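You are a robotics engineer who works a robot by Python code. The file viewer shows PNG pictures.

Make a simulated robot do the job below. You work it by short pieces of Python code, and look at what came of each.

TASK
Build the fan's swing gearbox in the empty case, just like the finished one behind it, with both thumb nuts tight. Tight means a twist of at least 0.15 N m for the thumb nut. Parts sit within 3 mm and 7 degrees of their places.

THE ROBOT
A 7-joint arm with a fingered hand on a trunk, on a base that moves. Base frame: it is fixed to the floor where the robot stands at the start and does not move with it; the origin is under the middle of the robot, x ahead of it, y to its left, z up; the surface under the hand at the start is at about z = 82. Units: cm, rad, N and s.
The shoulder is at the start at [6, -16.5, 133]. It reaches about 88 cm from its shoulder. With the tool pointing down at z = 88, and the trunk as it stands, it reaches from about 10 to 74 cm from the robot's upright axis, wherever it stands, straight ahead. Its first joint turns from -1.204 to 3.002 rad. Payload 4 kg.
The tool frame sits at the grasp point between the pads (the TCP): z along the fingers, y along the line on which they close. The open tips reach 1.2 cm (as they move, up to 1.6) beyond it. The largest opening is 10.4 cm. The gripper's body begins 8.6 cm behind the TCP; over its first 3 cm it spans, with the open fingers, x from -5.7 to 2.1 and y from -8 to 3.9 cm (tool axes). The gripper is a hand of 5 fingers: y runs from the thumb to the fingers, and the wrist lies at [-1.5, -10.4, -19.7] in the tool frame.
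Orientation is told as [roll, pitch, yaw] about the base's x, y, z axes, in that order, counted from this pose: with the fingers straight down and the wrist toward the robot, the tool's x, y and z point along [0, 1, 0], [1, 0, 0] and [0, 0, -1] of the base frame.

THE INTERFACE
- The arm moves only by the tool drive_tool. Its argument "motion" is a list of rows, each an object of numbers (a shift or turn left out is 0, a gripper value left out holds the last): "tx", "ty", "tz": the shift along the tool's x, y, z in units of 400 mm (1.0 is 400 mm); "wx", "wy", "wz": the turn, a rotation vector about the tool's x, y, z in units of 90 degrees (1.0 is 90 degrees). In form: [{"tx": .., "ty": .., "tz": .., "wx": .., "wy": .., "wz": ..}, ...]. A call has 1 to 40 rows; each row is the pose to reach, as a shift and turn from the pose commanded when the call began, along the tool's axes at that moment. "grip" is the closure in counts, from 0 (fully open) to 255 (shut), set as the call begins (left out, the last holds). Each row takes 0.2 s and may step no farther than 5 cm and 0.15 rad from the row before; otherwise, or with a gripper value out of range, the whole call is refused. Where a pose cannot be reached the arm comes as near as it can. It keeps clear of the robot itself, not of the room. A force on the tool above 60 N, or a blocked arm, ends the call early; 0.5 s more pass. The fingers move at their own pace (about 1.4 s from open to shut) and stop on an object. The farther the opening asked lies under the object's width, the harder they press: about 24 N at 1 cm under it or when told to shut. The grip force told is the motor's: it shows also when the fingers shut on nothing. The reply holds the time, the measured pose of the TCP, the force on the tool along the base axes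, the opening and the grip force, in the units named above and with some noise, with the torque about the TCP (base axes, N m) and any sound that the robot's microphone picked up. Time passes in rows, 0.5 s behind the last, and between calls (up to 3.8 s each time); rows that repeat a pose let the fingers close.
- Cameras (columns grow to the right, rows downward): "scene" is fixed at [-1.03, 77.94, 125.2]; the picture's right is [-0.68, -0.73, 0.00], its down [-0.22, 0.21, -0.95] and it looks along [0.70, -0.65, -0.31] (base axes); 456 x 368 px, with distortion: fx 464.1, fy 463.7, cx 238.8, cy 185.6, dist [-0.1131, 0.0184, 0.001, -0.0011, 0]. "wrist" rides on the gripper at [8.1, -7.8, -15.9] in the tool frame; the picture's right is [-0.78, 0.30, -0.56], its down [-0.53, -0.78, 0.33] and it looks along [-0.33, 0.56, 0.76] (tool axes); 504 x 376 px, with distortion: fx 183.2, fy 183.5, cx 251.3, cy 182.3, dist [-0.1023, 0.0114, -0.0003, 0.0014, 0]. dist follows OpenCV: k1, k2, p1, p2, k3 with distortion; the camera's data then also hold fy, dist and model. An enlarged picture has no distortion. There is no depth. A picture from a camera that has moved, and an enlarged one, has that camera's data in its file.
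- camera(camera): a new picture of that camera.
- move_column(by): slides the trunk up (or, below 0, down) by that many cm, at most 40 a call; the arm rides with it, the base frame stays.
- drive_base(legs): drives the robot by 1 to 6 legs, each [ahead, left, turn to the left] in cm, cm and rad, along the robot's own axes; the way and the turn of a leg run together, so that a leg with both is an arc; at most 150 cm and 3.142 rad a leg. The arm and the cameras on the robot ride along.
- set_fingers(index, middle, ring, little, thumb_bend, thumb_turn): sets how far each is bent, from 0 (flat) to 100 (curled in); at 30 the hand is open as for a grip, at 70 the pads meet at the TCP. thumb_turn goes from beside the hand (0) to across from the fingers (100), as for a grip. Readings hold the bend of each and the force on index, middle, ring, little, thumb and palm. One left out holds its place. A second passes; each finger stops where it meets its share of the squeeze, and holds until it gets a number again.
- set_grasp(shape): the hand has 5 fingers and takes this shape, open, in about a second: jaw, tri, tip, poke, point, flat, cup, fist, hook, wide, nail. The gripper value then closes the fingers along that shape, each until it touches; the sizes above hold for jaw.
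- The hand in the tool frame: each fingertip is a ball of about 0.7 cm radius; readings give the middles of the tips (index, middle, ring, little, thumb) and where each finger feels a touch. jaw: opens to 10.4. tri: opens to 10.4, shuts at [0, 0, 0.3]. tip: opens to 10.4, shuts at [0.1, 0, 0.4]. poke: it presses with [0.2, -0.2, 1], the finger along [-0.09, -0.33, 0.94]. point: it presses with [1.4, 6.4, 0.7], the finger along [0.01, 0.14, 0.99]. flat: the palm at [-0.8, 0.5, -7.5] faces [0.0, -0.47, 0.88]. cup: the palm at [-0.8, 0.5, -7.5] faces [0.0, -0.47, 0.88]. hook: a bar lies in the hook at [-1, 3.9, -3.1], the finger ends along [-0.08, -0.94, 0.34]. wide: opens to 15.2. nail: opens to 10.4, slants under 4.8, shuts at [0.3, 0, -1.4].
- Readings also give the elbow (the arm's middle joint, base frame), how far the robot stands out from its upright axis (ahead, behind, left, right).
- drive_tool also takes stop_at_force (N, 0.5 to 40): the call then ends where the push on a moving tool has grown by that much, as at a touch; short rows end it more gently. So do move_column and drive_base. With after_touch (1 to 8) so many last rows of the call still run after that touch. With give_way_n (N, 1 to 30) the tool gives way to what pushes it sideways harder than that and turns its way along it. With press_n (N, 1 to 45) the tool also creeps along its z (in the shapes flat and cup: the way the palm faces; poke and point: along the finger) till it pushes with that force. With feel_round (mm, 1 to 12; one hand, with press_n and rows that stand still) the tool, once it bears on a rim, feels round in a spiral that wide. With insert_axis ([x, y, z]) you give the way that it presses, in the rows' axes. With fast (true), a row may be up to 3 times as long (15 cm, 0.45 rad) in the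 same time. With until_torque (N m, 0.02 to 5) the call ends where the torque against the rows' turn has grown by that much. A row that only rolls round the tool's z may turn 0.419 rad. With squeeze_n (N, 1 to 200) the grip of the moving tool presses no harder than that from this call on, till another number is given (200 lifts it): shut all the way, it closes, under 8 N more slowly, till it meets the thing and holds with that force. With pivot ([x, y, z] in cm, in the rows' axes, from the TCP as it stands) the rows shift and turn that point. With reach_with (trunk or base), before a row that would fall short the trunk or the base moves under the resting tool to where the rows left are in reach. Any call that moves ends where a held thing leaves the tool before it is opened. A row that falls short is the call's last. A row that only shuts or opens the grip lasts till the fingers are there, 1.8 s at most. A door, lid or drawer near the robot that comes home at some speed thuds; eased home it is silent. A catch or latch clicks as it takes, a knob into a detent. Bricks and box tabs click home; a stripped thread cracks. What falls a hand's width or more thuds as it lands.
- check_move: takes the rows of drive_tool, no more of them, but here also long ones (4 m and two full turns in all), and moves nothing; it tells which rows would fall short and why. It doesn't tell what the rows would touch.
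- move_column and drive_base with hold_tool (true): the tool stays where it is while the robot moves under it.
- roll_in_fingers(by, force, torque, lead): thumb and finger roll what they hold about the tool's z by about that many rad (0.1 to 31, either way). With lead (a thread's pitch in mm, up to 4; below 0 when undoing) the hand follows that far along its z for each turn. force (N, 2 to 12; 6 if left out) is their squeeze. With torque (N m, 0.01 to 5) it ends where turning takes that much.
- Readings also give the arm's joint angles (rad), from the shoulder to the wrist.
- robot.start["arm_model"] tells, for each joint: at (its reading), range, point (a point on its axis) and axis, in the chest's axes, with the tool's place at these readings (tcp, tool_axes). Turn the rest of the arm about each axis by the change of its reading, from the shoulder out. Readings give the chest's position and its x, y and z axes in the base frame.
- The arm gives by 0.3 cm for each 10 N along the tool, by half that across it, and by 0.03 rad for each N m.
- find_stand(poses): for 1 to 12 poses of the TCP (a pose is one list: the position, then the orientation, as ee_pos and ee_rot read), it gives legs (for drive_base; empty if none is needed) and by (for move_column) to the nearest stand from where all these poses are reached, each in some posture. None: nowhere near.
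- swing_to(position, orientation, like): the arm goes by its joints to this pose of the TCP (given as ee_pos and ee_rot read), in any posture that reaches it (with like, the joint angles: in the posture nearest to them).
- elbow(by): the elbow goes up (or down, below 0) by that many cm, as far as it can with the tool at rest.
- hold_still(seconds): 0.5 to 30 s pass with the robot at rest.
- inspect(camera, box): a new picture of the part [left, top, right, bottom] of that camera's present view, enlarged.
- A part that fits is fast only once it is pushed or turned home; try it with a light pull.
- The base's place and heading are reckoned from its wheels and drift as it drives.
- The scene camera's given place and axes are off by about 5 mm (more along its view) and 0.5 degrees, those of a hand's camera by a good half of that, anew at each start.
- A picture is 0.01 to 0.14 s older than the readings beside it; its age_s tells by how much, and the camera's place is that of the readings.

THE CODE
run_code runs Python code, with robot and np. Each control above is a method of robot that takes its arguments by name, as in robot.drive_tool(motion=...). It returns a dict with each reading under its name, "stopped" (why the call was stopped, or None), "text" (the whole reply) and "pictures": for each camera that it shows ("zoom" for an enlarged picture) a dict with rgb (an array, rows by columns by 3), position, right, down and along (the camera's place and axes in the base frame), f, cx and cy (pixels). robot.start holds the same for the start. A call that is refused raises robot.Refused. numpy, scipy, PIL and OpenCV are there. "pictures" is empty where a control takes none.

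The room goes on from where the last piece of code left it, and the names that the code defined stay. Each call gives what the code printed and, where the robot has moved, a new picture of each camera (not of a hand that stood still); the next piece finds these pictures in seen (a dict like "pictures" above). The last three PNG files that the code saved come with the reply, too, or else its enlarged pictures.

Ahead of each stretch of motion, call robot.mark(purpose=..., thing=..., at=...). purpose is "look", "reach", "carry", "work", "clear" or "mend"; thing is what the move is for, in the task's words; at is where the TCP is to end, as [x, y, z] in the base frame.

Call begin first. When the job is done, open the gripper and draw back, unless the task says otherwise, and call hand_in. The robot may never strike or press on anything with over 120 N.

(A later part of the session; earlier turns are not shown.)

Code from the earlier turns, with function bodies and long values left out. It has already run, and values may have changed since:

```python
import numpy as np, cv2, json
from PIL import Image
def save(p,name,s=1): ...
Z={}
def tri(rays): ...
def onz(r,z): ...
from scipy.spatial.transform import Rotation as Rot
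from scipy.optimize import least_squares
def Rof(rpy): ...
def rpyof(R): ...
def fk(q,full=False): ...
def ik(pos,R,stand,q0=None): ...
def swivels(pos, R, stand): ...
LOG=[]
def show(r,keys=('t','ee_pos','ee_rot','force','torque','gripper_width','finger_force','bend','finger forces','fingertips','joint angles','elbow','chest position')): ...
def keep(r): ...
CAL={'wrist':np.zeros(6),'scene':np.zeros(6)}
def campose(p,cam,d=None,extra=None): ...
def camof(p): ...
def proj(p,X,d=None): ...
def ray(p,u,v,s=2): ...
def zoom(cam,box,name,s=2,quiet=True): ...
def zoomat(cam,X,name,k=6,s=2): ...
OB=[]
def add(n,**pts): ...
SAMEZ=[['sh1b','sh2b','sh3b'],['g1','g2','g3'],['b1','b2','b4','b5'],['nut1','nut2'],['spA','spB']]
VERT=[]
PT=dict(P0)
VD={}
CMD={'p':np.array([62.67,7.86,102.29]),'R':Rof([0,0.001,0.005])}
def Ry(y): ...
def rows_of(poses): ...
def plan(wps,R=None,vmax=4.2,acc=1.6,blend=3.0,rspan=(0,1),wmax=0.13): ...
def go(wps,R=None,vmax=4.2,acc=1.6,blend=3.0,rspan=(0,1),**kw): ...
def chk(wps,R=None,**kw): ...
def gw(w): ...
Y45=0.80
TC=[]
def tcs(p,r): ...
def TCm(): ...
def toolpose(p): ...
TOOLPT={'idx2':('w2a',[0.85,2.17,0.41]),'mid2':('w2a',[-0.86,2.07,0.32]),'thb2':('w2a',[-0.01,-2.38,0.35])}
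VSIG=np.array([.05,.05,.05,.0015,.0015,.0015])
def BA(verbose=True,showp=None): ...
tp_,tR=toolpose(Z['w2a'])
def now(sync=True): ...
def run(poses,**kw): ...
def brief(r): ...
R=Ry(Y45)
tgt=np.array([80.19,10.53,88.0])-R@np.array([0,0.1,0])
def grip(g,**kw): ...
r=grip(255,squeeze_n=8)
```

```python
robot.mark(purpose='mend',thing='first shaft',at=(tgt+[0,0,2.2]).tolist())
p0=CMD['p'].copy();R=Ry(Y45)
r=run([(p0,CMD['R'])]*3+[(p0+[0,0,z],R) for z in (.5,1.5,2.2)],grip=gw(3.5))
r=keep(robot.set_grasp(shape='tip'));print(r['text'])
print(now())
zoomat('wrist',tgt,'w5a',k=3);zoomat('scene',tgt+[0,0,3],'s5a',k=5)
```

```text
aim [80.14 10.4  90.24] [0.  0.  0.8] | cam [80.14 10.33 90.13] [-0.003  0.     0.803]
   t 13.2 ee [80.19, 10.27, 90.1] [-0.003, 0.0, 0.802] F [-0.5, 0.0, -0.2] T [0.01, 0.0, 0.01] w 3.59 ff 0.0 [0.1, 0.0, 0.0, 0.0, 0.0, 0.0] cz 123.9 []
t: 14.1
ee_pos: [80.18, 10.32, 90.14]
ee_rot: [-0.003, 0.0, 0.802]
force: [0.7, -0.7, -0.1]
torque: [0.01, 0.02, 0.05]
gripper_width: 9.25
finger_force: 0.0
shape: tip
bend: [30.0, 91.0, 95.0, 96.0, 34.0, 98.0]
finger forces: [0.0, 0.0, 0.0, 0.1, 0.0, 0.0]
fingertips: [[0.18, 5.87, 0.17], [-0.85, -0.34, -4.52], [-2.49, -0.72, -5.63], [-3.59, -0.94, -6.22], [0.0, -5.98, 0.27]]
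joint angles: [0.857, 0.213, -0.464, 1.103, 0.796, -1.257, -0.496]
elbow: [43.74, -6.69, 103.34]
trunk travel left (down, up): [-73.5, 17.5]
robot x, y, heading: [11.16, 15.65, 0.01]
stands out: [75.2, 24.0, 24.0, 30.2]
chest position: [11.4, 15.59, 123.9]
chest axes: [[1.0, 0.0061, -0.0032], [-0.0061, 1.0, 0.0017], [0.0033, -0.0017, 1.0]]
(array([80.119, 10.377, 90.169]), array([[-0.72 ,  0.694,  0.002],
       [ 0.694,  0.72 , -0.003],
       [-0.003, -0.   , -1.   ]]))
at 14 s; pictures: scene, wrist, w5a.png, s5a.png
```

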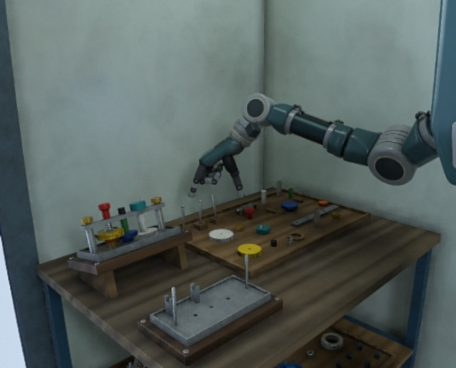

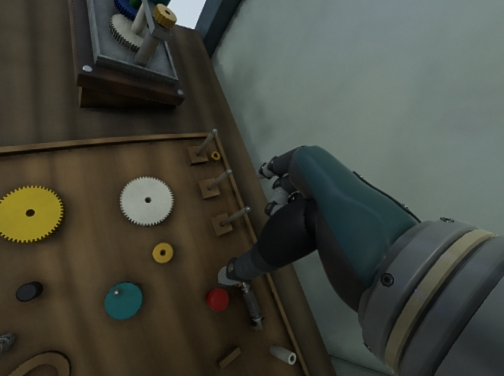

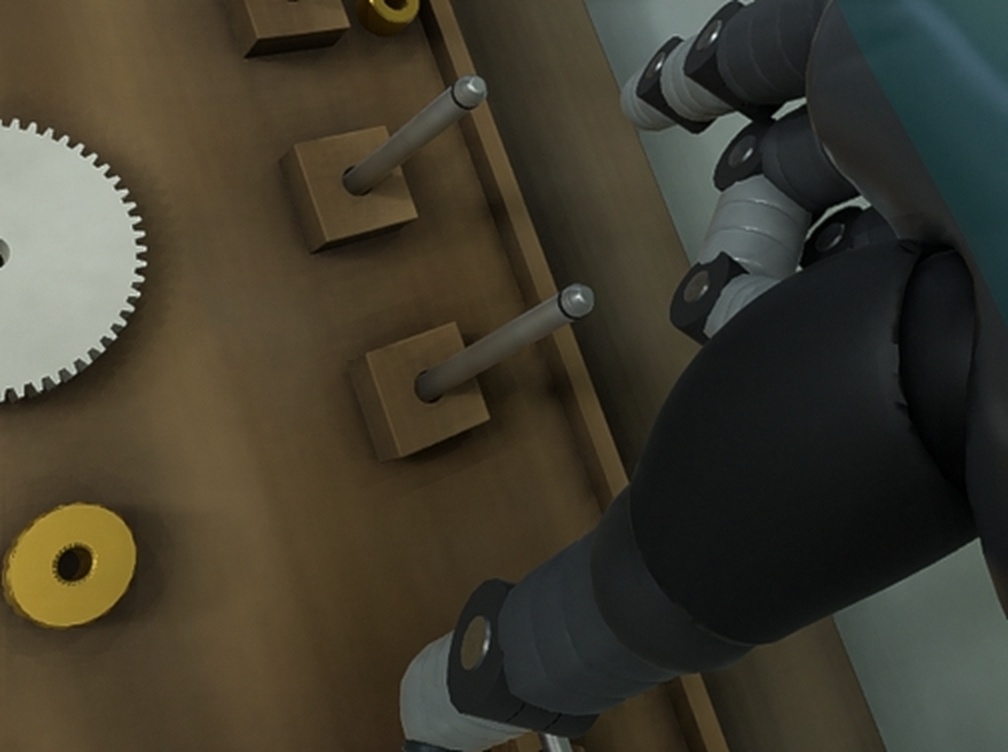

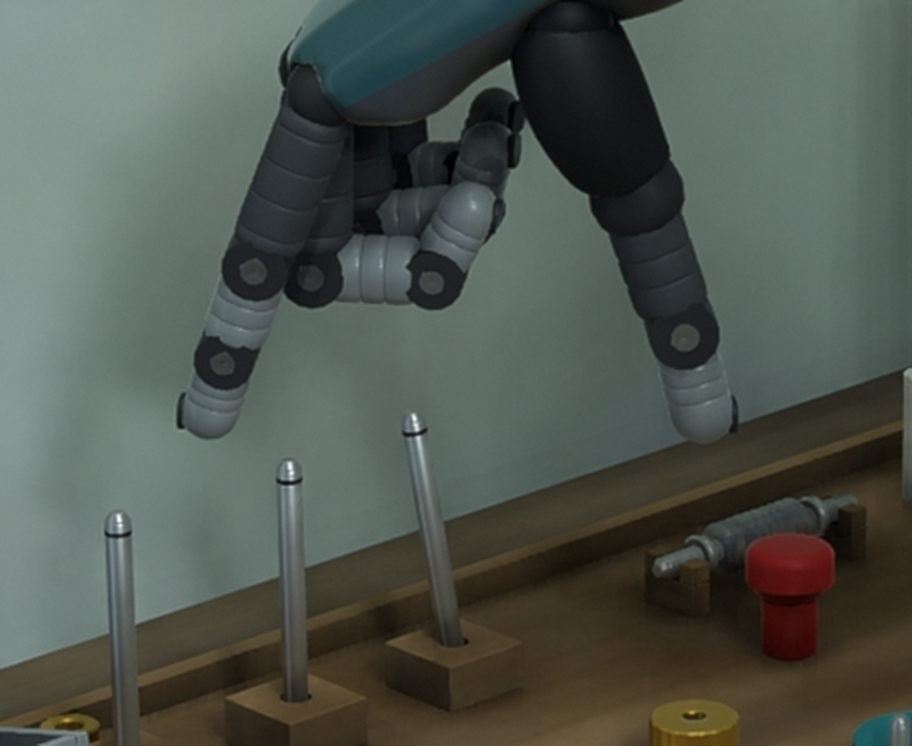

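```python
def T2(*obs):
    X,e=tri([ray(Z[n],u,v) for n,u,v in obs]);return X,np.round(e,3)
def overlay(name,pts=(),circles=(),lines=(),out=None,s=2,crop=None,col=(255,0,255)):
    p=Z[name];im=np.array(Image.fromarray(np.asarray(p['rgb']).astype(np.uint8)).resize((p['rgb'].shape[1]*s,p['rgb'].shape[0]*s),Image.LANCZOS))
    def pp(X): return np.atleast_2d(proj(p,np.array(X,float)))*s-.5
    for X in pts:
        u,v=pp(X)[0];cv2.drawMarker(im,(int(round(u)),int(round(v))),col,cv2.MARKER_CROSS,14,1)
    for c in circles:
        X,r=np.array(c[0]),c[1];n=np.array(c[2],float) if len(c)>2 else np.array([0,0,1.]);n/=np.linalg.norm(n)
        a=np.cross(n,[.3,1,.1]);a/=np.linalg.norm(a);b=np.cross(n,a);t=np.linspace(0,2*np.pi,90)
        q=pp(X+r*(np.outer(np.cos(t),a)+np.outer(np.sin(t),b)));cv2.polylines(im,[(q*16).astype(np.int32)],False,col,1,cv2.LINE_AA,4)
    for a,b in lines:
        q=pp([a,b]);cv2.polylines(im,[(q*16).astype(np.int32)],False,col,1,cv2.LINE_AA,4)
    if crop: im=im[crop[1]:crop[3],crop[0]:crop[2]]
    Image.fromarray(im).save(out or name+'.png')
g,e=T2(('w5a',573,302),('s5a',415,432));print(g,e)
b,e=T2(('w5a',430,385),('s5a',452,641));print(b,e)
print(T2(('w5a',466,95),('s5a',290,480)),PT['g2'])
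d=(g-b)/np.linalg.norm(g-b);print(d,np.degrees(np.arccos(d[2])),Ry(Y45).T@d)
```

```text
[80.855 11.085 89.46 ] [0.014 0.014]
[80.216 10.551 84.127] [0.021 0.021]
(array([80.014, 15.498, 89.515]), array([0.003, 0.003])) [80.007 15.529 89.535]
[0.119 0.099 0.988] 8.878953402093812 [-0.016  0.153 -0.988]
at 14 s; pictures: none, as the robot has not moved
```

```python
R=Ry(Y45);tgt=np.array([80.19,10.53,88.1])-R@np.array([0.09,0.05,0])
robot.mark(purpose='reach',thing='first shaft',at=tgt.tolist())
now()
ps=plan([tgt],R,vmax=.6,acc=.4)
r=run(ps,grip=gw(2.6));print(r['fingertips'])
r=grip(255,squeeze_n=8)
print(r['fingertips'],r.get('touch'))
zoomat('wrist',tgt,'w6a',k=5);zoomat('scene',tgt,'s6a')
```

```text
aim [80.22 10.43 88.1 ] [0.  0.  0.8] | cam [80.25 10.41 88.14] [ 0.004 -0.001  0.794]
   t 15.7 ee [80.21, 10.35, 88.09] [0.006, 0.0, 0.796] F [-0.7, -0.3, 1.0] T [0.0, -0.02, 0.0] w 2.75 ff 0.1 [0.0, 0.0, 0.0, 0.0, 0.1, 0.0] cz 123.9 []
[[-0.01, 2.13, 0.47], [-0.91, -0.52, -4.68], [-2.49, -0.72, -5.63], [-3.59, -0.94, -6.22], [0.03, -2.25, 0.3]]
aim [80.25 10.41 88.14] [ 0.004 -0.001  0.794] | cam [80.25 10.44 88.15] [ 0.004 -0.002  0.795]
   t 17.4 ee [80.22, 10.38, 88.11] [0.006, -0.002, 0.796] F [0.7, 0.4, 0.0] T [0.04, 0.03, 0.04] w 0.0 ff 8.2 [8.7, 0.0, 0.1, 0.1, 8.7, 0.1] cz 123.9 ['mean force: [0.16, 0.15, -0.15]', 'touch: [[0.09, -0.34, 0.4], -, -, -, [-0.08, -0.77, 0.31]]']
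[[0.26, 0.1, 0.34], [-0.88, -0.28, -5.15], [-2.39, -0.7, -6.01], [-3.54, -0.74, -6.53], [-0.06, -1.38, 0.25]] [[0.09, -0.34, 0.4], None, None, None, [-0.08, -0.77, 0.31]]
at 17 s; pictures: scene, wrist, w6a.png, s6a.png
```

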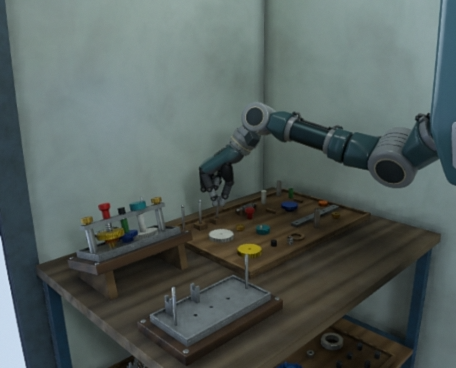

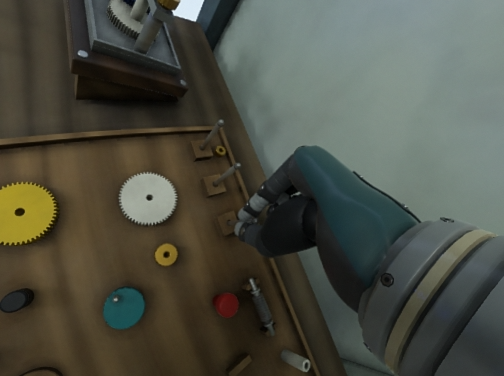

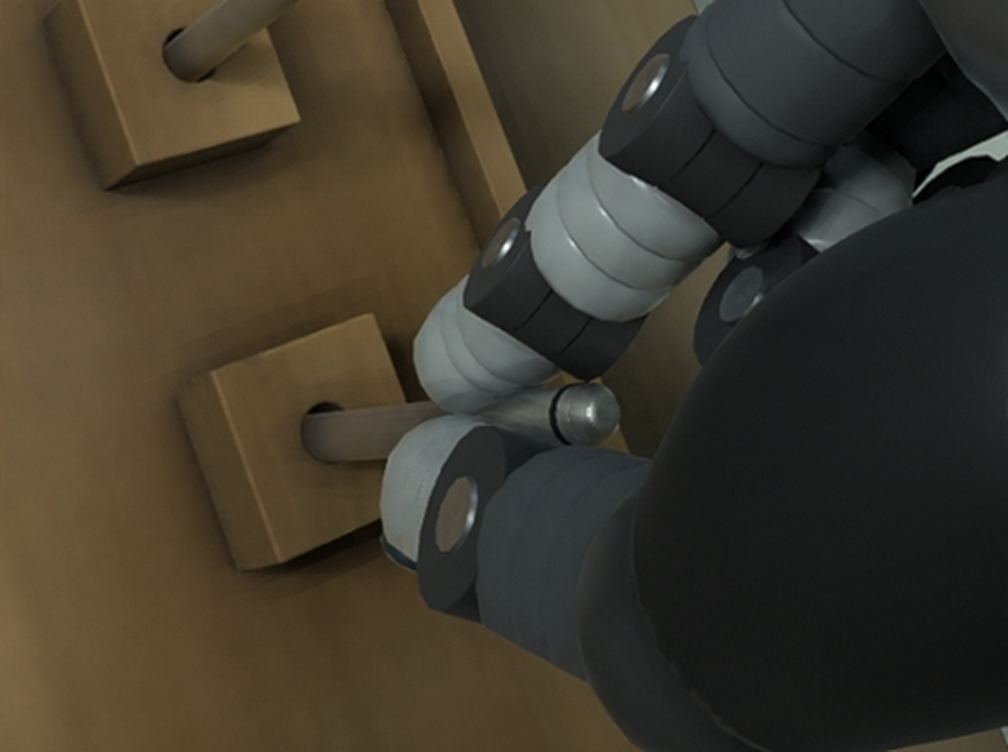

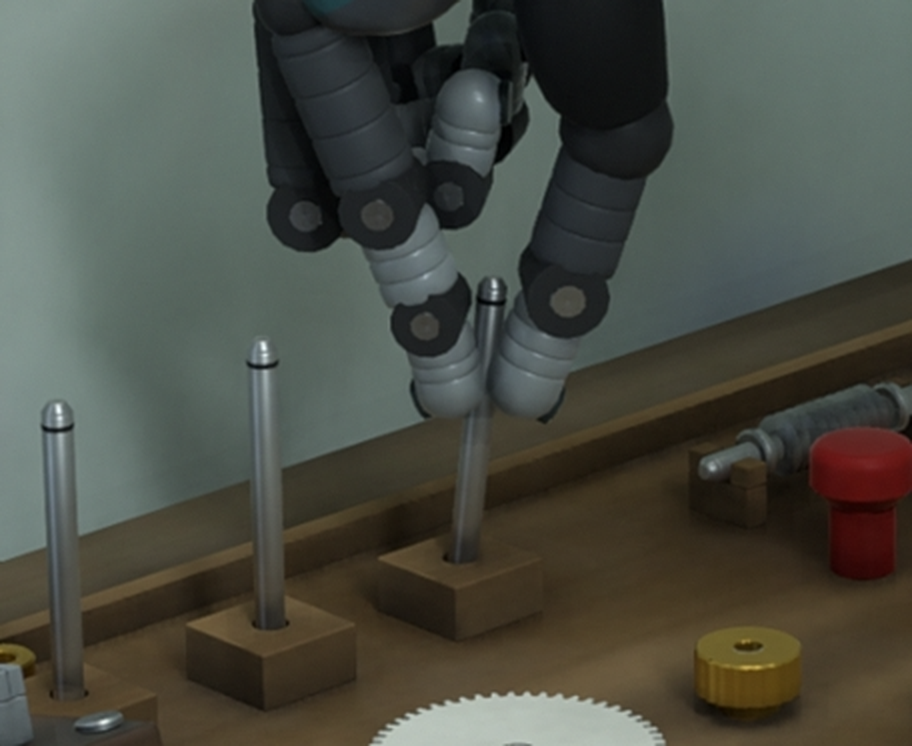

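```python
robot.mark(purpose='carry',thing='first shaft',at=[49.8,33.6,90.5])
p0=CMD['p'].copy();R=Ry(Y45);sh=R@np.array([0.05,0.6,0])
ps=[(p0+sh*f+[0,0,z],R) for f,z in((.3,0),(.7,0),(1,0),(1,.1),(1,.5),(1,1.2),(1,2.2),(1,3.2),(1,3.8))]
r=run(ps);print(r['fingertips'],r.get('touch'))
c=CMD['p']-[0,0,1.5]
zoomat('wrist',c,'w7a',k=5);zoomat('scene',c,'s7a')
```

```text
aim [80.63 10.91 91.95] [0.  0.  0.8] | cam [80.55 10.8  91.8 ] [-0.003 -0.001  0.804]
   t 19.7 ee [80.63, 10.8, 91.82] [-0.001, -0.001, 0.805] F [-0.1, 0.0, -0.5] T [0.01, 0.0, 0.02] w 0.0 ff 6.6 [0.1, 0.0, 0.0, 0.1, 0.1, 0.0] cz 123.9 []
[[0.21, 0.22, 0.37], [-0.86, -0.16, -5.78], [-2.47, -0.39, -6.54], [-3.73, -0.48, -6.93], [0.03, -0.71, 0.31]] None
at 21 s; pictures: scene, wrist, w7a.png, s7a.png
```

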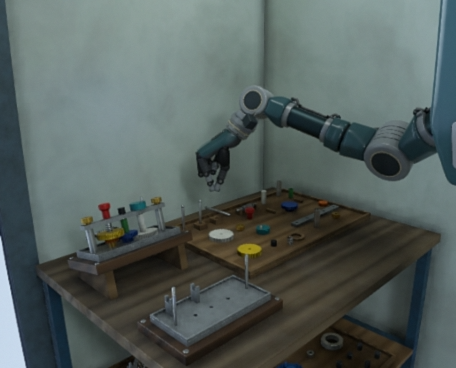

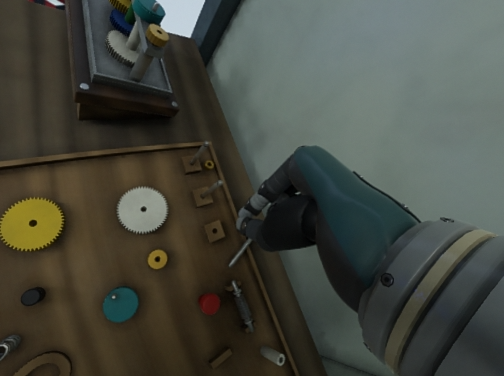

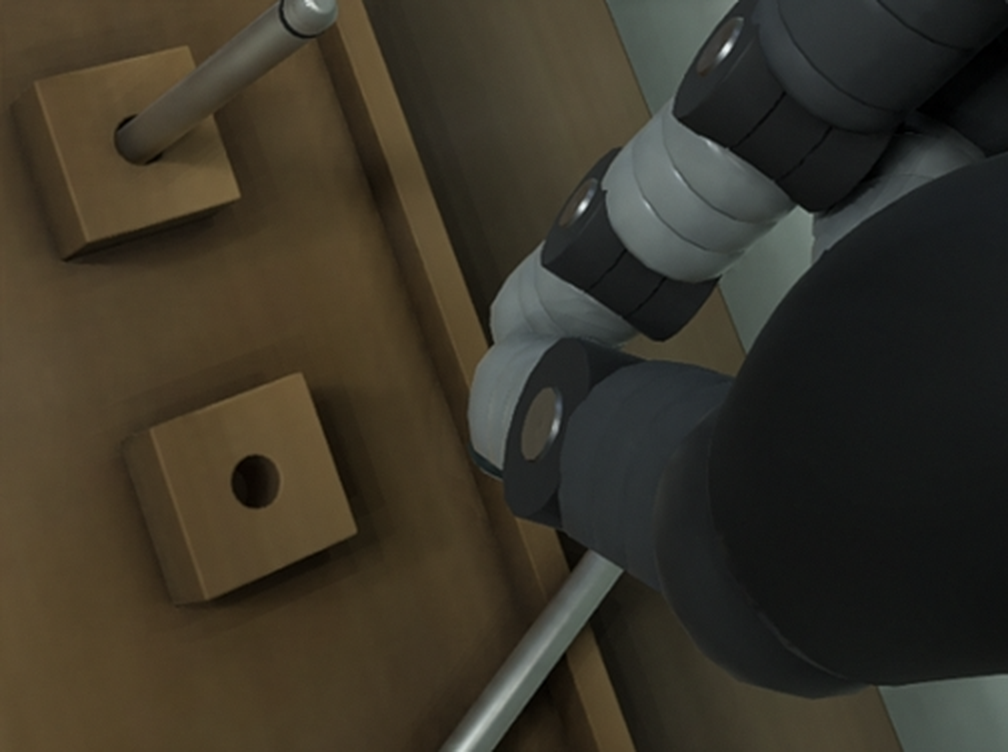

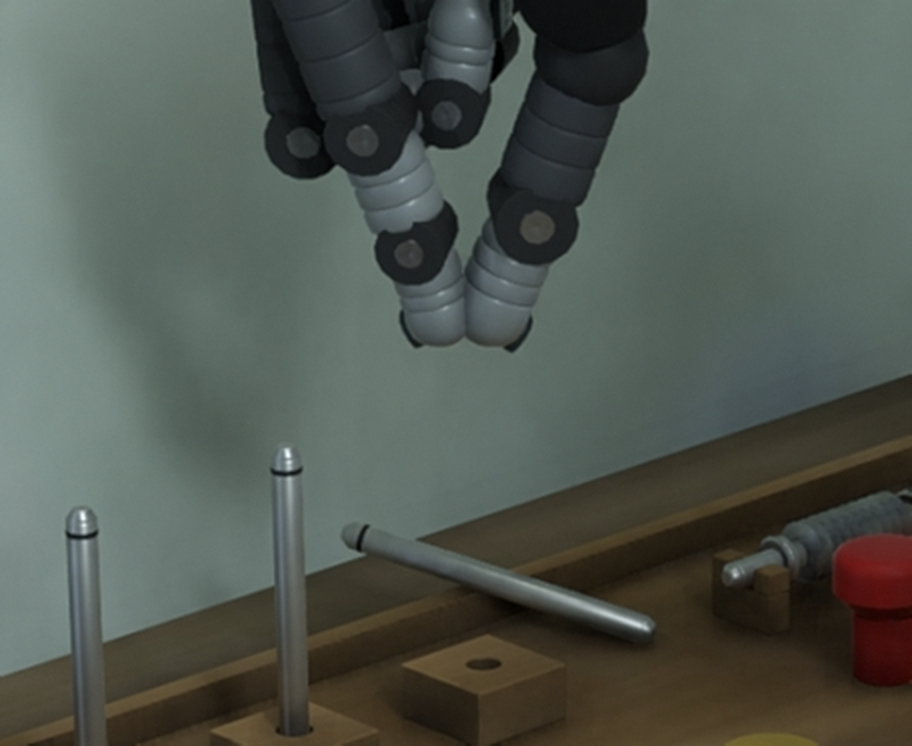

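```python
def intool(X,name):
    t,R=toolpose(Z[name]);return R.T@(np.array(X)-t)
g,e=T2(('w6a',568,413),('s6a',490,301));print(g,e,intool(g,'w6a'))
b,e=T2(('w6a',326,435),('s6a',465,556));print(b,e,intool(b,'w6a'))
gt,bt=intool(g,'w6a'),intool(b,'w6a');print('at z=.3',gt+(bt-gt)*(.3-gt[2])/(bt[2]-gt[2]))
print(LOG[-1]['text'])
zoom('wrist',[195,215,295,290],'w7b');zoom('scene',[198,195,240,229],'s7b')
```

```text
[79.856  9.864 89.503] [0.037 0.037] [-0.108 -0.695 -1.348]
[80.179 10.428 84.129] [0.014 0.014] [ 0.032 -0.075  4.028]
at z=.3 [-0.065 -0.505  0.3  ]
t: 19.7
ee_pos: [80.63, 10.8, 91.82]
ee_rot: [-0.001, -0.001, 0.805]
force: [-0.1, 0.0, -0.5]
torque: [0.01, 0.0, 0.02]
gripper_width: 0.0
finger_force: 6.6
shape: tip
bend: [70.0, 100.0, 100.0, 100.0, 69.0, 100.0]
finger forces: [0.1, 0.0, 0.0, 0.1, 0.1, 0.0]
fingertips: [[0.21, 0.22, 0.37], [-0.86, -0.16, -5.78], [-2.47, -0.39, -6.54], [-3.73, -0.48, -6.93], [0.03, -0.71, 0.31]]
joint angles: [0.888, 0.204, -0.464, 1.1, 0.796, -1.281, -0.482]
elbow: [44.25, -6.79, 104.44]
joints allow a turn about the tool's z of: [2.269, -0.698]
trunk travel left (down, up): [-73.5, 17.5]
robot x, y, heading: [11.16, 15.65, 0.01]
stands out: [75.7, 24.0, 24.0, 29.9]
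chest position: [11.41, 15.59, 123.9]
chest axes: [[1.0, 0.0061, -0.0033], [-0.0061, 1.0, 0.0017], [0.0033, -0.0017, 1.0]]
at 23 s; pictures: w7b.png, s7b.png
```

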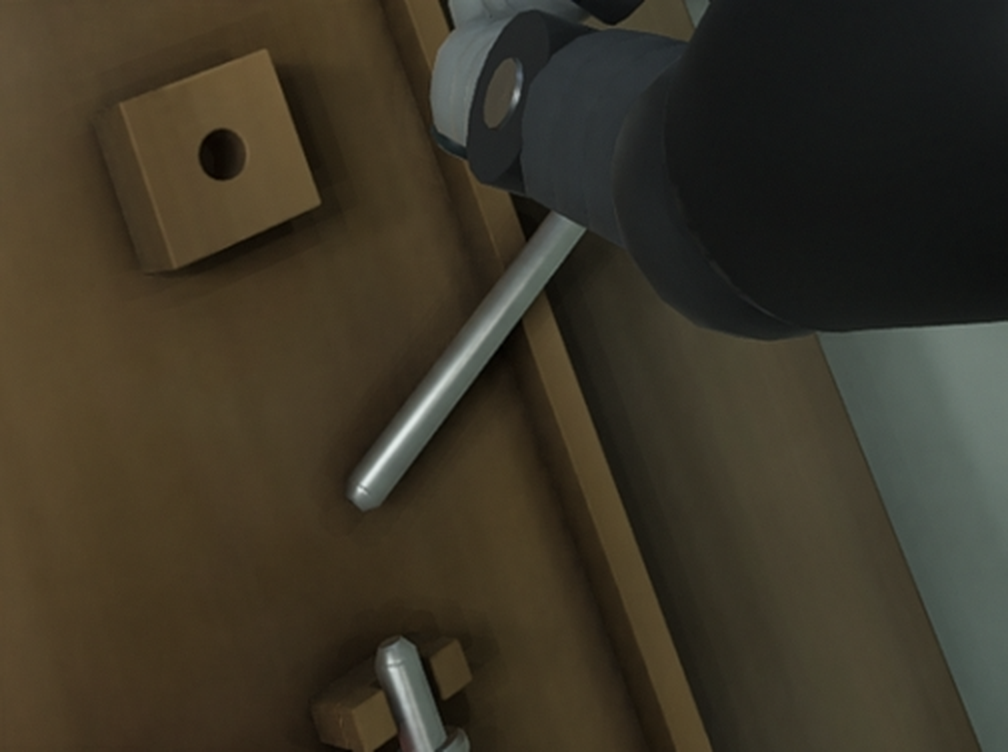

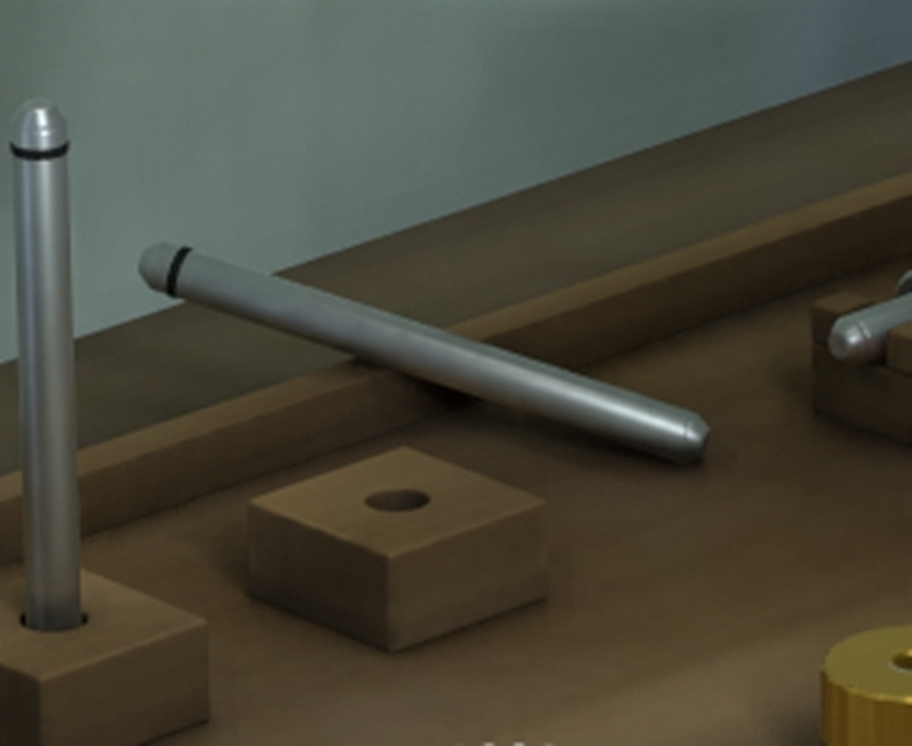

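```python
zoom('scene',[198,195,240,229],'s7c');zoom('wrist',[195,215,295,290],'w7c',s=0)
print(np.abs(Z['s7c']['rgb'].astype(float)-Z['s7b']['rgb']).max(),np.abs(Z['w7c']['rgb'].astype(float)-Z['w7b']['rgb']).max())
B,e=T2(('w7b',361,500),('s7b',702,443));print('bottom end',B,e)
def plane_of(name,a,b):
    o,d1=ray(Z[name],*a);o,d2=ray(Z[name],*b);n=np.cross(d1,d2);return o,n/np.linalg.norm(n)
def ray_plane(r,pl):
    o,d=r;return o+d*((pl[0]-o)@pl[1])/(d@pl[1])
pl=plane_of('w7b',(371,489),(568,222))
G=ray_plane(ray(Z['s7b'],179,272),pl);B2=ray_plane(ray(Z['s7b'],688,437),pl);Tt=ray_plane(ray(Z['s7b'],141,261),pl)
print('groove',G,'near bottom',B2,'top',Tt,np.linalg.norm(G-B),(G-B2)/np.linalg.norm(G-B2))
print('hole3',T2(('w7b',223,154),('s7b',398,500)))
# wall line: table back edge and wall corner
for uv in [(0,362),(456,218),(910,64)]: print('back edge',onz(ray(Z['s7b'],*uv),82.3))
for uv in [(820,338),(980,750)]: print('back edge w',onz(ray(Z['w7b'],*uv),82.3))
print('corner',tri([ray(Z['s_tray_b'],372,170),ray(Z['w_tray_b'],920,385)]))
```

```text
5.0 93.0
bottom end [81.142  5.186 83.129] [0.029 0.029]
groove [86.627  8.485 84.594] near bottom [81.268  5.253 83.18 ] top [87.04   8.724 84.681] 6.566639335303982 [0.835 0.504 0.22 ]
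hole3 (array([80.212, 10.512, 84.11 ]), array([0.009, 0.009]))
back edge [90.567  8.177 82.3  ]
back edge [90.725  0.819 82.3  ]
back edge [91.21  -7.403 82.3  ]
back edge w [91.112  3.702 82.3  ]
back edge w [91.423 -3.764 82.3  ]
corner (array([ 95.76 , -22.167,  80.154]), [0.6599619401473878, 0.6599619401474008])
at 23 s; pictures: s7c.png
```

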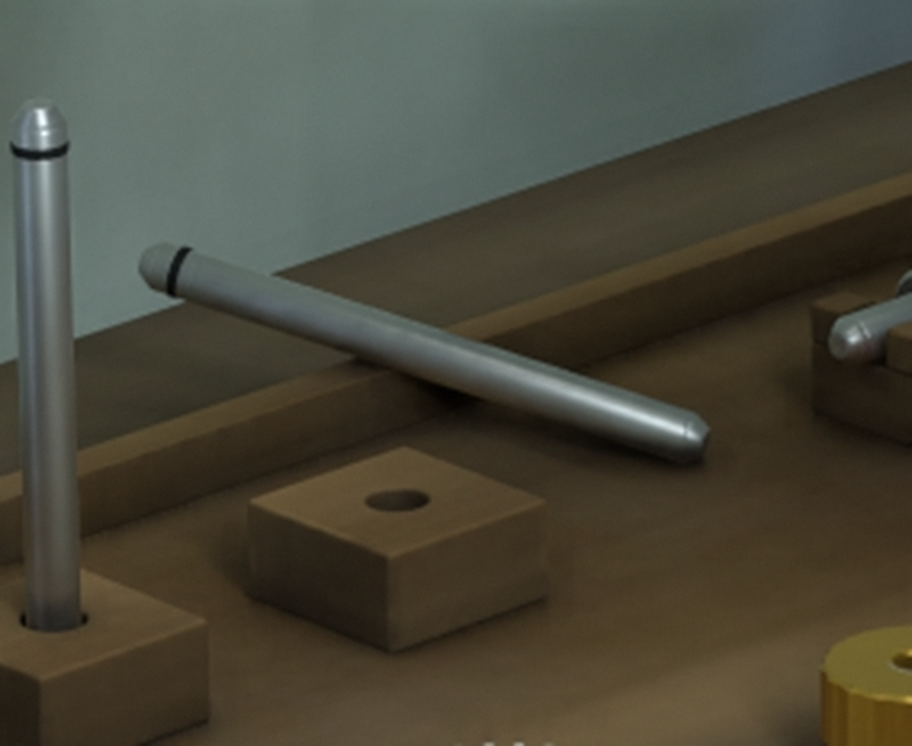

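```python
R=Ry(Y45);OFF_TIP=np.array([0.085,-0.14,0])
tgt=np.array([80.01,15.52,88.1])-R@OFF_TIP
robot.mark(purpose='reach',thing='shaft',at=tgt.tolist())
now()
r=go([tgt+[0,0,4.0],tgt],R,vmax=2.0,acc=1.0,blend=1.6,grip=gw(2.2));print(r['fingertips'])
zoomat('wrist',tgt,'w8a',k=5);zoomat('scene',tgt,'s8a')
overlay('w8a',pts=[PT['g2'],PT['sh2b']]);overlay('s8a',pts=[PT['g2'],PT['sh2b']])
print(intool(PT['g2'],'w8a'),intool(PT['sh2b'],'w8a'))
```

```text
aim [80.17 15.56 88.1 ] [-0.   0.   0.8] | cam [80.16 15.58 88.1 ] [0.003 0.    0.795]
   t 24.9 ee [80.13, 15.49, 88.04] [0.006, -0.001, 0.794] F [0.0, -1.0, -0.7] T [0.01, -0.01, 0.01] w 2.31 ff 0.0 [0.0, 0.0, 0.0, 0.0, 0.1, 0.1] cz 123.9 []
[[-0.02, 1.82, 0.38], [-0.92, -0.31, -4.7], [-2.46, -0.78, -5.41], [-3.62, -0.87, -6.24], [0.03, -1.86, 0.31]]
[ 0.078 -0.148 -1.438] [ 0.063 -0.14   3.969]
at 25 s; pictures: scene, wrist, w8a.png, s8a.png
```

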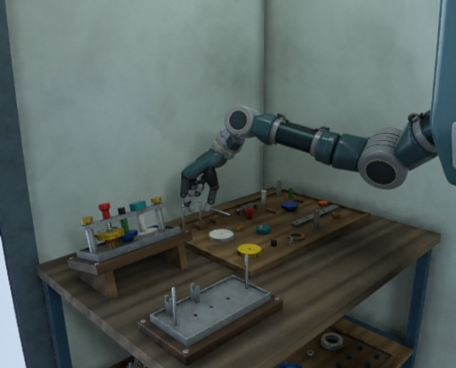

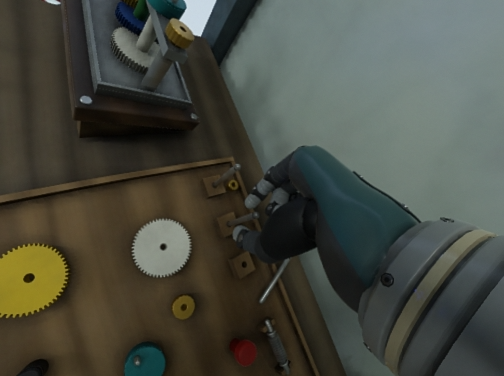

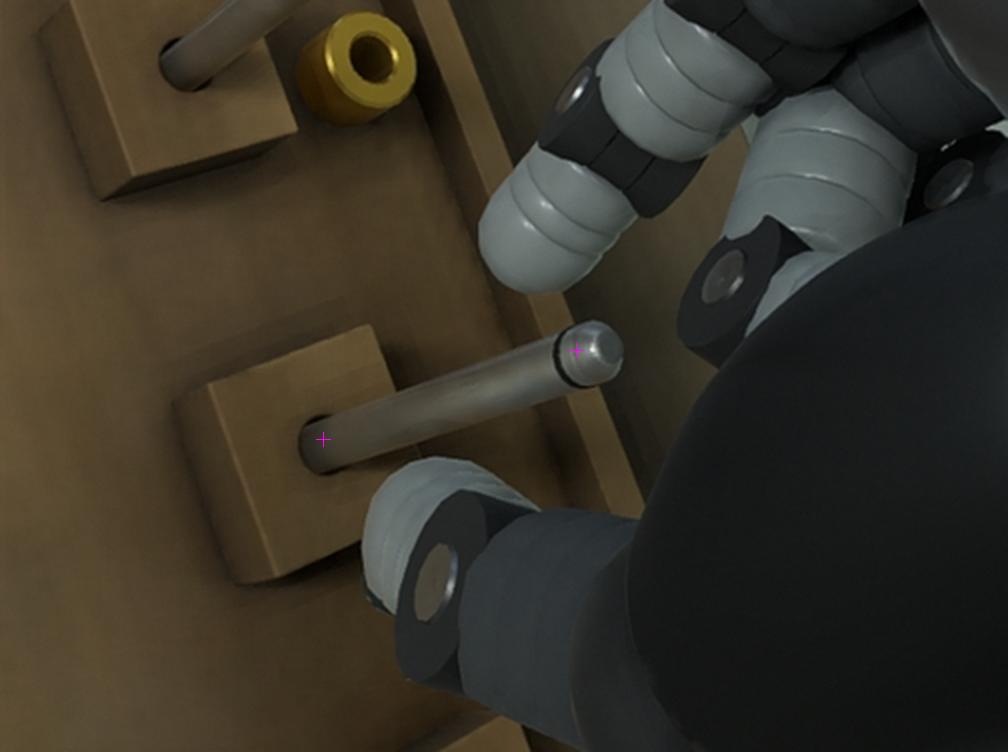

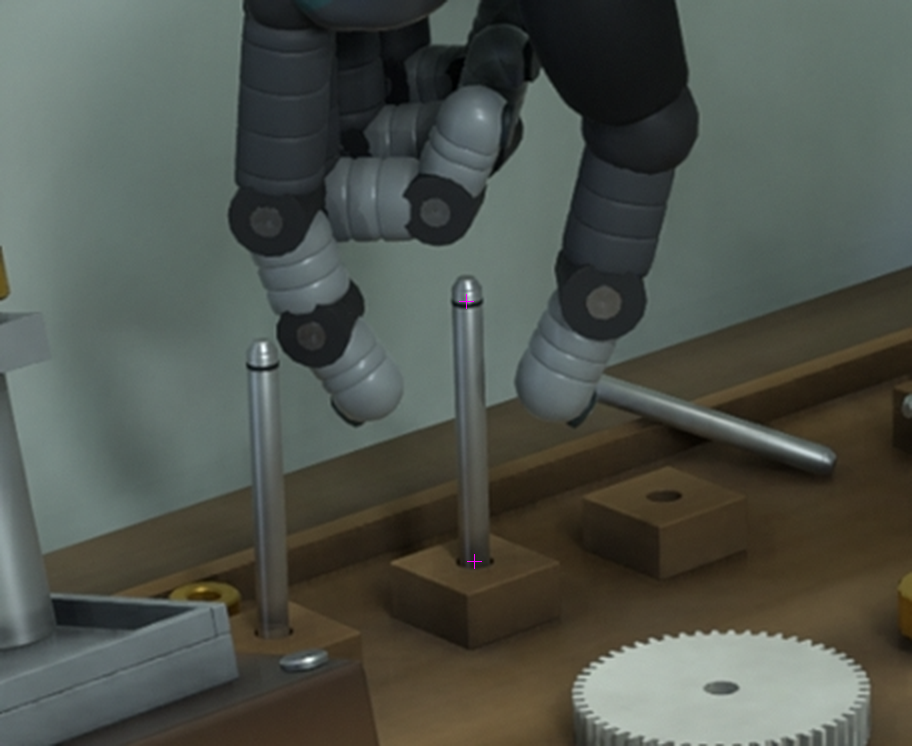

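```python
r=grip(255,squeeze_n=4)
print(r['fingertips'],r.get('touch'))
zoomat('wrist',tgt,'w9a',k=6);zoomat('scene',tgt,'s9a')
r=keep(robot.hold_still(seconds=1.5));brief(r);print(r['fingertips'],r.get('touch'))
zoomat('wrist',tgt,'w9b',k=6)
```

```text
aim [80.16 15.58 88.1 ] [0.003 0.    0.795] | cam [80.16 15.54 88.12] [0.003 0.    0.794]
   t 26.6 ee [80.14, 15.46, 88.06] [0.004, -0.001, 0.794] F [0.3, 0.3, -0.1] T [-0.01, 0.0, 0.03] w 0.18 ff 4.7 [4.0, 0.0, 0.0, 0.0, 3.8, 0.0] cz 123.9 ['mean force: [0.22, -0.11, 0.16]', 'touch: [[0.1, 0.27, 0.37], -, -, -, [0.03, -0.25, 0.27]]']
[[0.14, 0.78, 0.4], [-0.95, -0.28, -5.22], [-2.42, -0.71, -5.91], [-3.58, -0.65, -6.5], [0.01, -0.92, 0.32]] [[0.1, 0.27, 0.37], None, None, None, [0.03, -0.25, 0.27]]
   t 28.1 ee [80.13, 15.46, 88.05] [0.004, -0.001, 0.794] F [-0.7, 0.0, 0.5] T [-0.01, -0.02, 0.0] w 0.21 ff 3.9 [4.0, 0.0, 0.0, 0.1, 4.0, 0.0] cz 123.9 ['mean force: [0.05, -0.1, 0.25]', 'touch: [[0.04, 0.27, 0.4], -, -, -, [-0.02, -0.26, 0.28]]']
[[0.14, 0.78, 0.4], [-0.9, -0.28, -5.54], [-2.53, -0.62, -6.27], [-3.68, -0.59, -6.86], [0.01, -0.92, 0.32]] [[0.04, 0.27, 0.4], None, None, None, [-0.02, -0.26, 0.28]]
at 28 s; pictures: scene, wrist, w9a.png, s9a.png, w9b.png
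```

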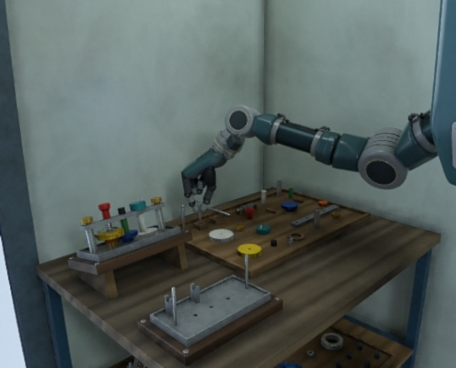

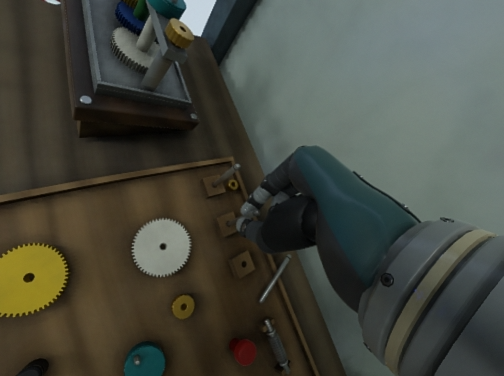

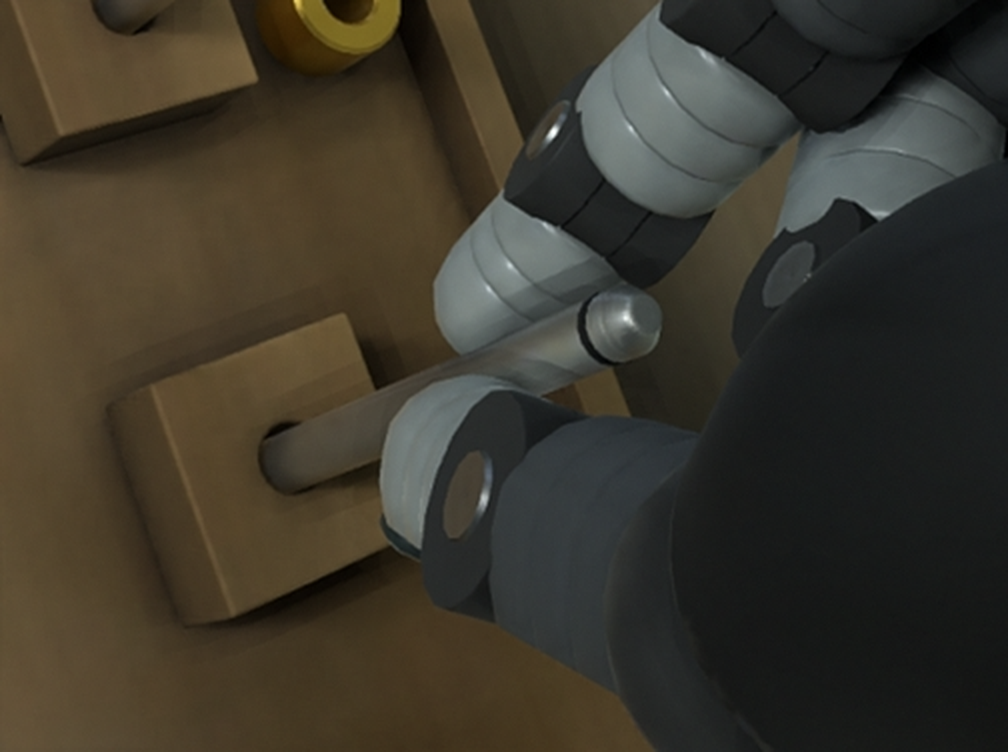

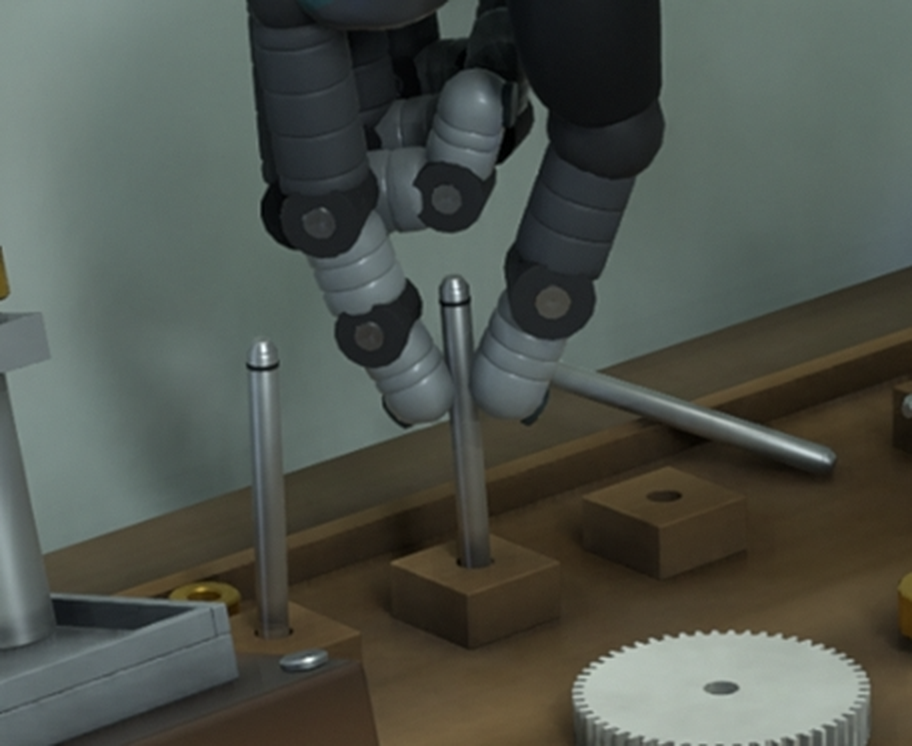

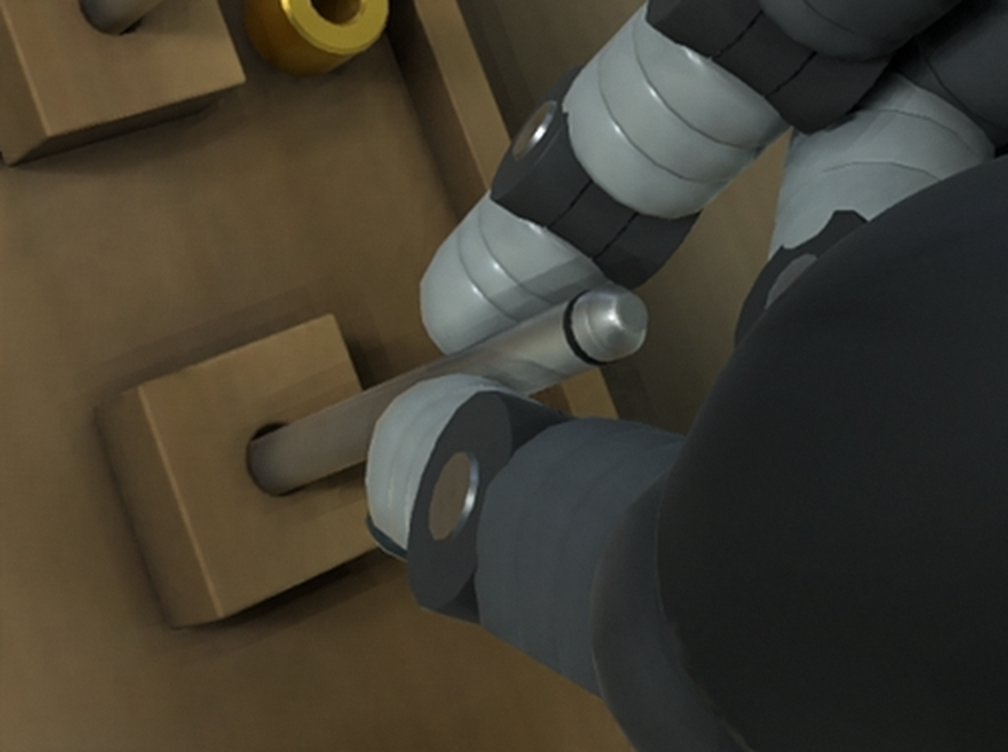

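```python
def gray(n): return cv2.cvtColor(np.asarray(Z[n]['rgb']).astype(np.uint8),cv2.COLOR_RGB2GRAY).astype(np.float32)
def track(n1,n2,u,v,h=20,sr=25):
    """follow a patch at (u,v) (2x px) of n1 into n2, at the same camera direction; returns 2x px in n2 and the shift"""
    a,b=Z[n1],Z[n2];k=b['f']/a['f']
    M=np.array([[k,0,b['cx']-k*a['cx']+(k-1)*.5],[0,k,b['cy']-k*a['cy']+(k-1)*.5]])
    A=cv2.warpAffine(gray(n1),M,b['rgb'].shape[1::-1]);B=gray(n2)
    uu,vv=k*(u/2-a['cx'])+b['cx'],k*(v/2-a['cy'])+b['cy'];i,j=int(uu),int(vv)
    t=A[j-h:j+h,i-h:i+h];s=B[max(0,j-h-sr):j+h+sr,max(0,i-h-sr):i+h+sr]
    c=cv2.matchTemplate(s,t,cv2.TM_CCOEFF_NORMED);y,x=np.unravel_index(c.argmax(),c.shape)
    sub=lambda l,m,r:.5*(l-r)/(l-2*m+r)
    dx=x+sub(*c[y,x-1:x+2])+max(0,i-h-sr)-(i-h);dy=y+sub(*c[y-1:y+2,x])+max(0,j-h-sr)-(j-h)
    return np.round([2*(uu+dx),2*(vv+dy),2*dx,2*dy,c.max()],2)
for uv in [(615,328),(468,495),(550,135),(285,457)]: print(track('w9a','w9b',*uv))
g,e=T2(('w9a',606,330),('s9a',455,301));print(g,e,intool(g,'w9a'))
b,e=T2(('w9a',287,460),('s9a',476,561));print(b,e,intool(b,'w9a'))
gt,bt=intool(g,'w9a'),intool(b,'w9a');print('at z=.35',gt+(bt-gt)*(.35-gt[2])/(bt[2]-gt[2]))
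```

```text
[600.68 327.3   -1.82  -1.1    0.98]
[453.33 497.06  -1.92   1.38   0.99]
[536.7  134.62  -0.69  -0.46   0.98]
[272.85 458.47   0.9    0.84   0.98]
[80.238 15.616 89.507] [0.019 0.019] [-0.001  0.105 -1.383]
[79.986 15.483 84.121] [0.023 0.023] [ 0.071 -0.165  4.003]
at z=.35 [0.022 0.018 0.35 ]
at 28 s; pictures: none, as the robot has not moved
```

```python
for k,(n,u,v) in {'studL':('s_case_a',372,600),'h1':('s_case_a',606,476),'h2':('s_case_a',791,378),'h2b':('s_case_b',145,621),'h3':('s_case_b',325,525),'studR':('s_case_b',525,420)}.items():
    print(k,onz(ray(Z[n],u,v),84.72))
robot.mark(purpose='carry',thing='shaft',at=[49.85,33.4,90.5])
now();p0=CMD['p'].copy()
r=go([p0+[0.05,0.02,2.5]],vmax=.9,acc=.4);print(r['fingertips'],r.get('touch'))
zoomat('wrist',CMD['p']-[0,0,1],'w10a',k=6);zoomat('scene',CMD['p']-[0,0,1.5],'s10a')
```

```text
studL [49.263 44.272 84.72 ]
h1 [49.454 40.389 84.72 ]
h2 [49.616 37.103 84.72 ]
h2b [49.611 37.08  84.72 ]
h3 [49.806 33.384 84.72 ]
studR [50.001 29.003 84.72 ]
aim [80.21 15.58 90.61] [0.003 0.    0.794] | cam [80.32 15.56 90.57] [0.004 0.001 0.796]
   t 29.8 ee [80.21, 15.59, 90.56] [0.004, 0.001, 0.794] F [1.1, 0.3, -0.1] T [0.01, 0.01, 0.03] w 0.21 ff 3.9 [4.0, 0.1, 0.1, 0.1, 4.0, 0.0] cz 124.02 ['touch: [[0.09, 0.26, 0.42], -, -, -, [0.02, -0.3, 0.33]]']
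[[0.14, 0.78, 0.4], [-0.9, -0.28, -5.54], [-2.53, -0.62, -6.27], [-3.68, -0.59, -6.86], [0.01, -0.92, 0.32]] [[0.09, 0.26, 0.42], None, None, None, [0.02, -0.3, 0.33]]
at 30 s; pictures: scene, wrist, w10a.png, s10a.png
```

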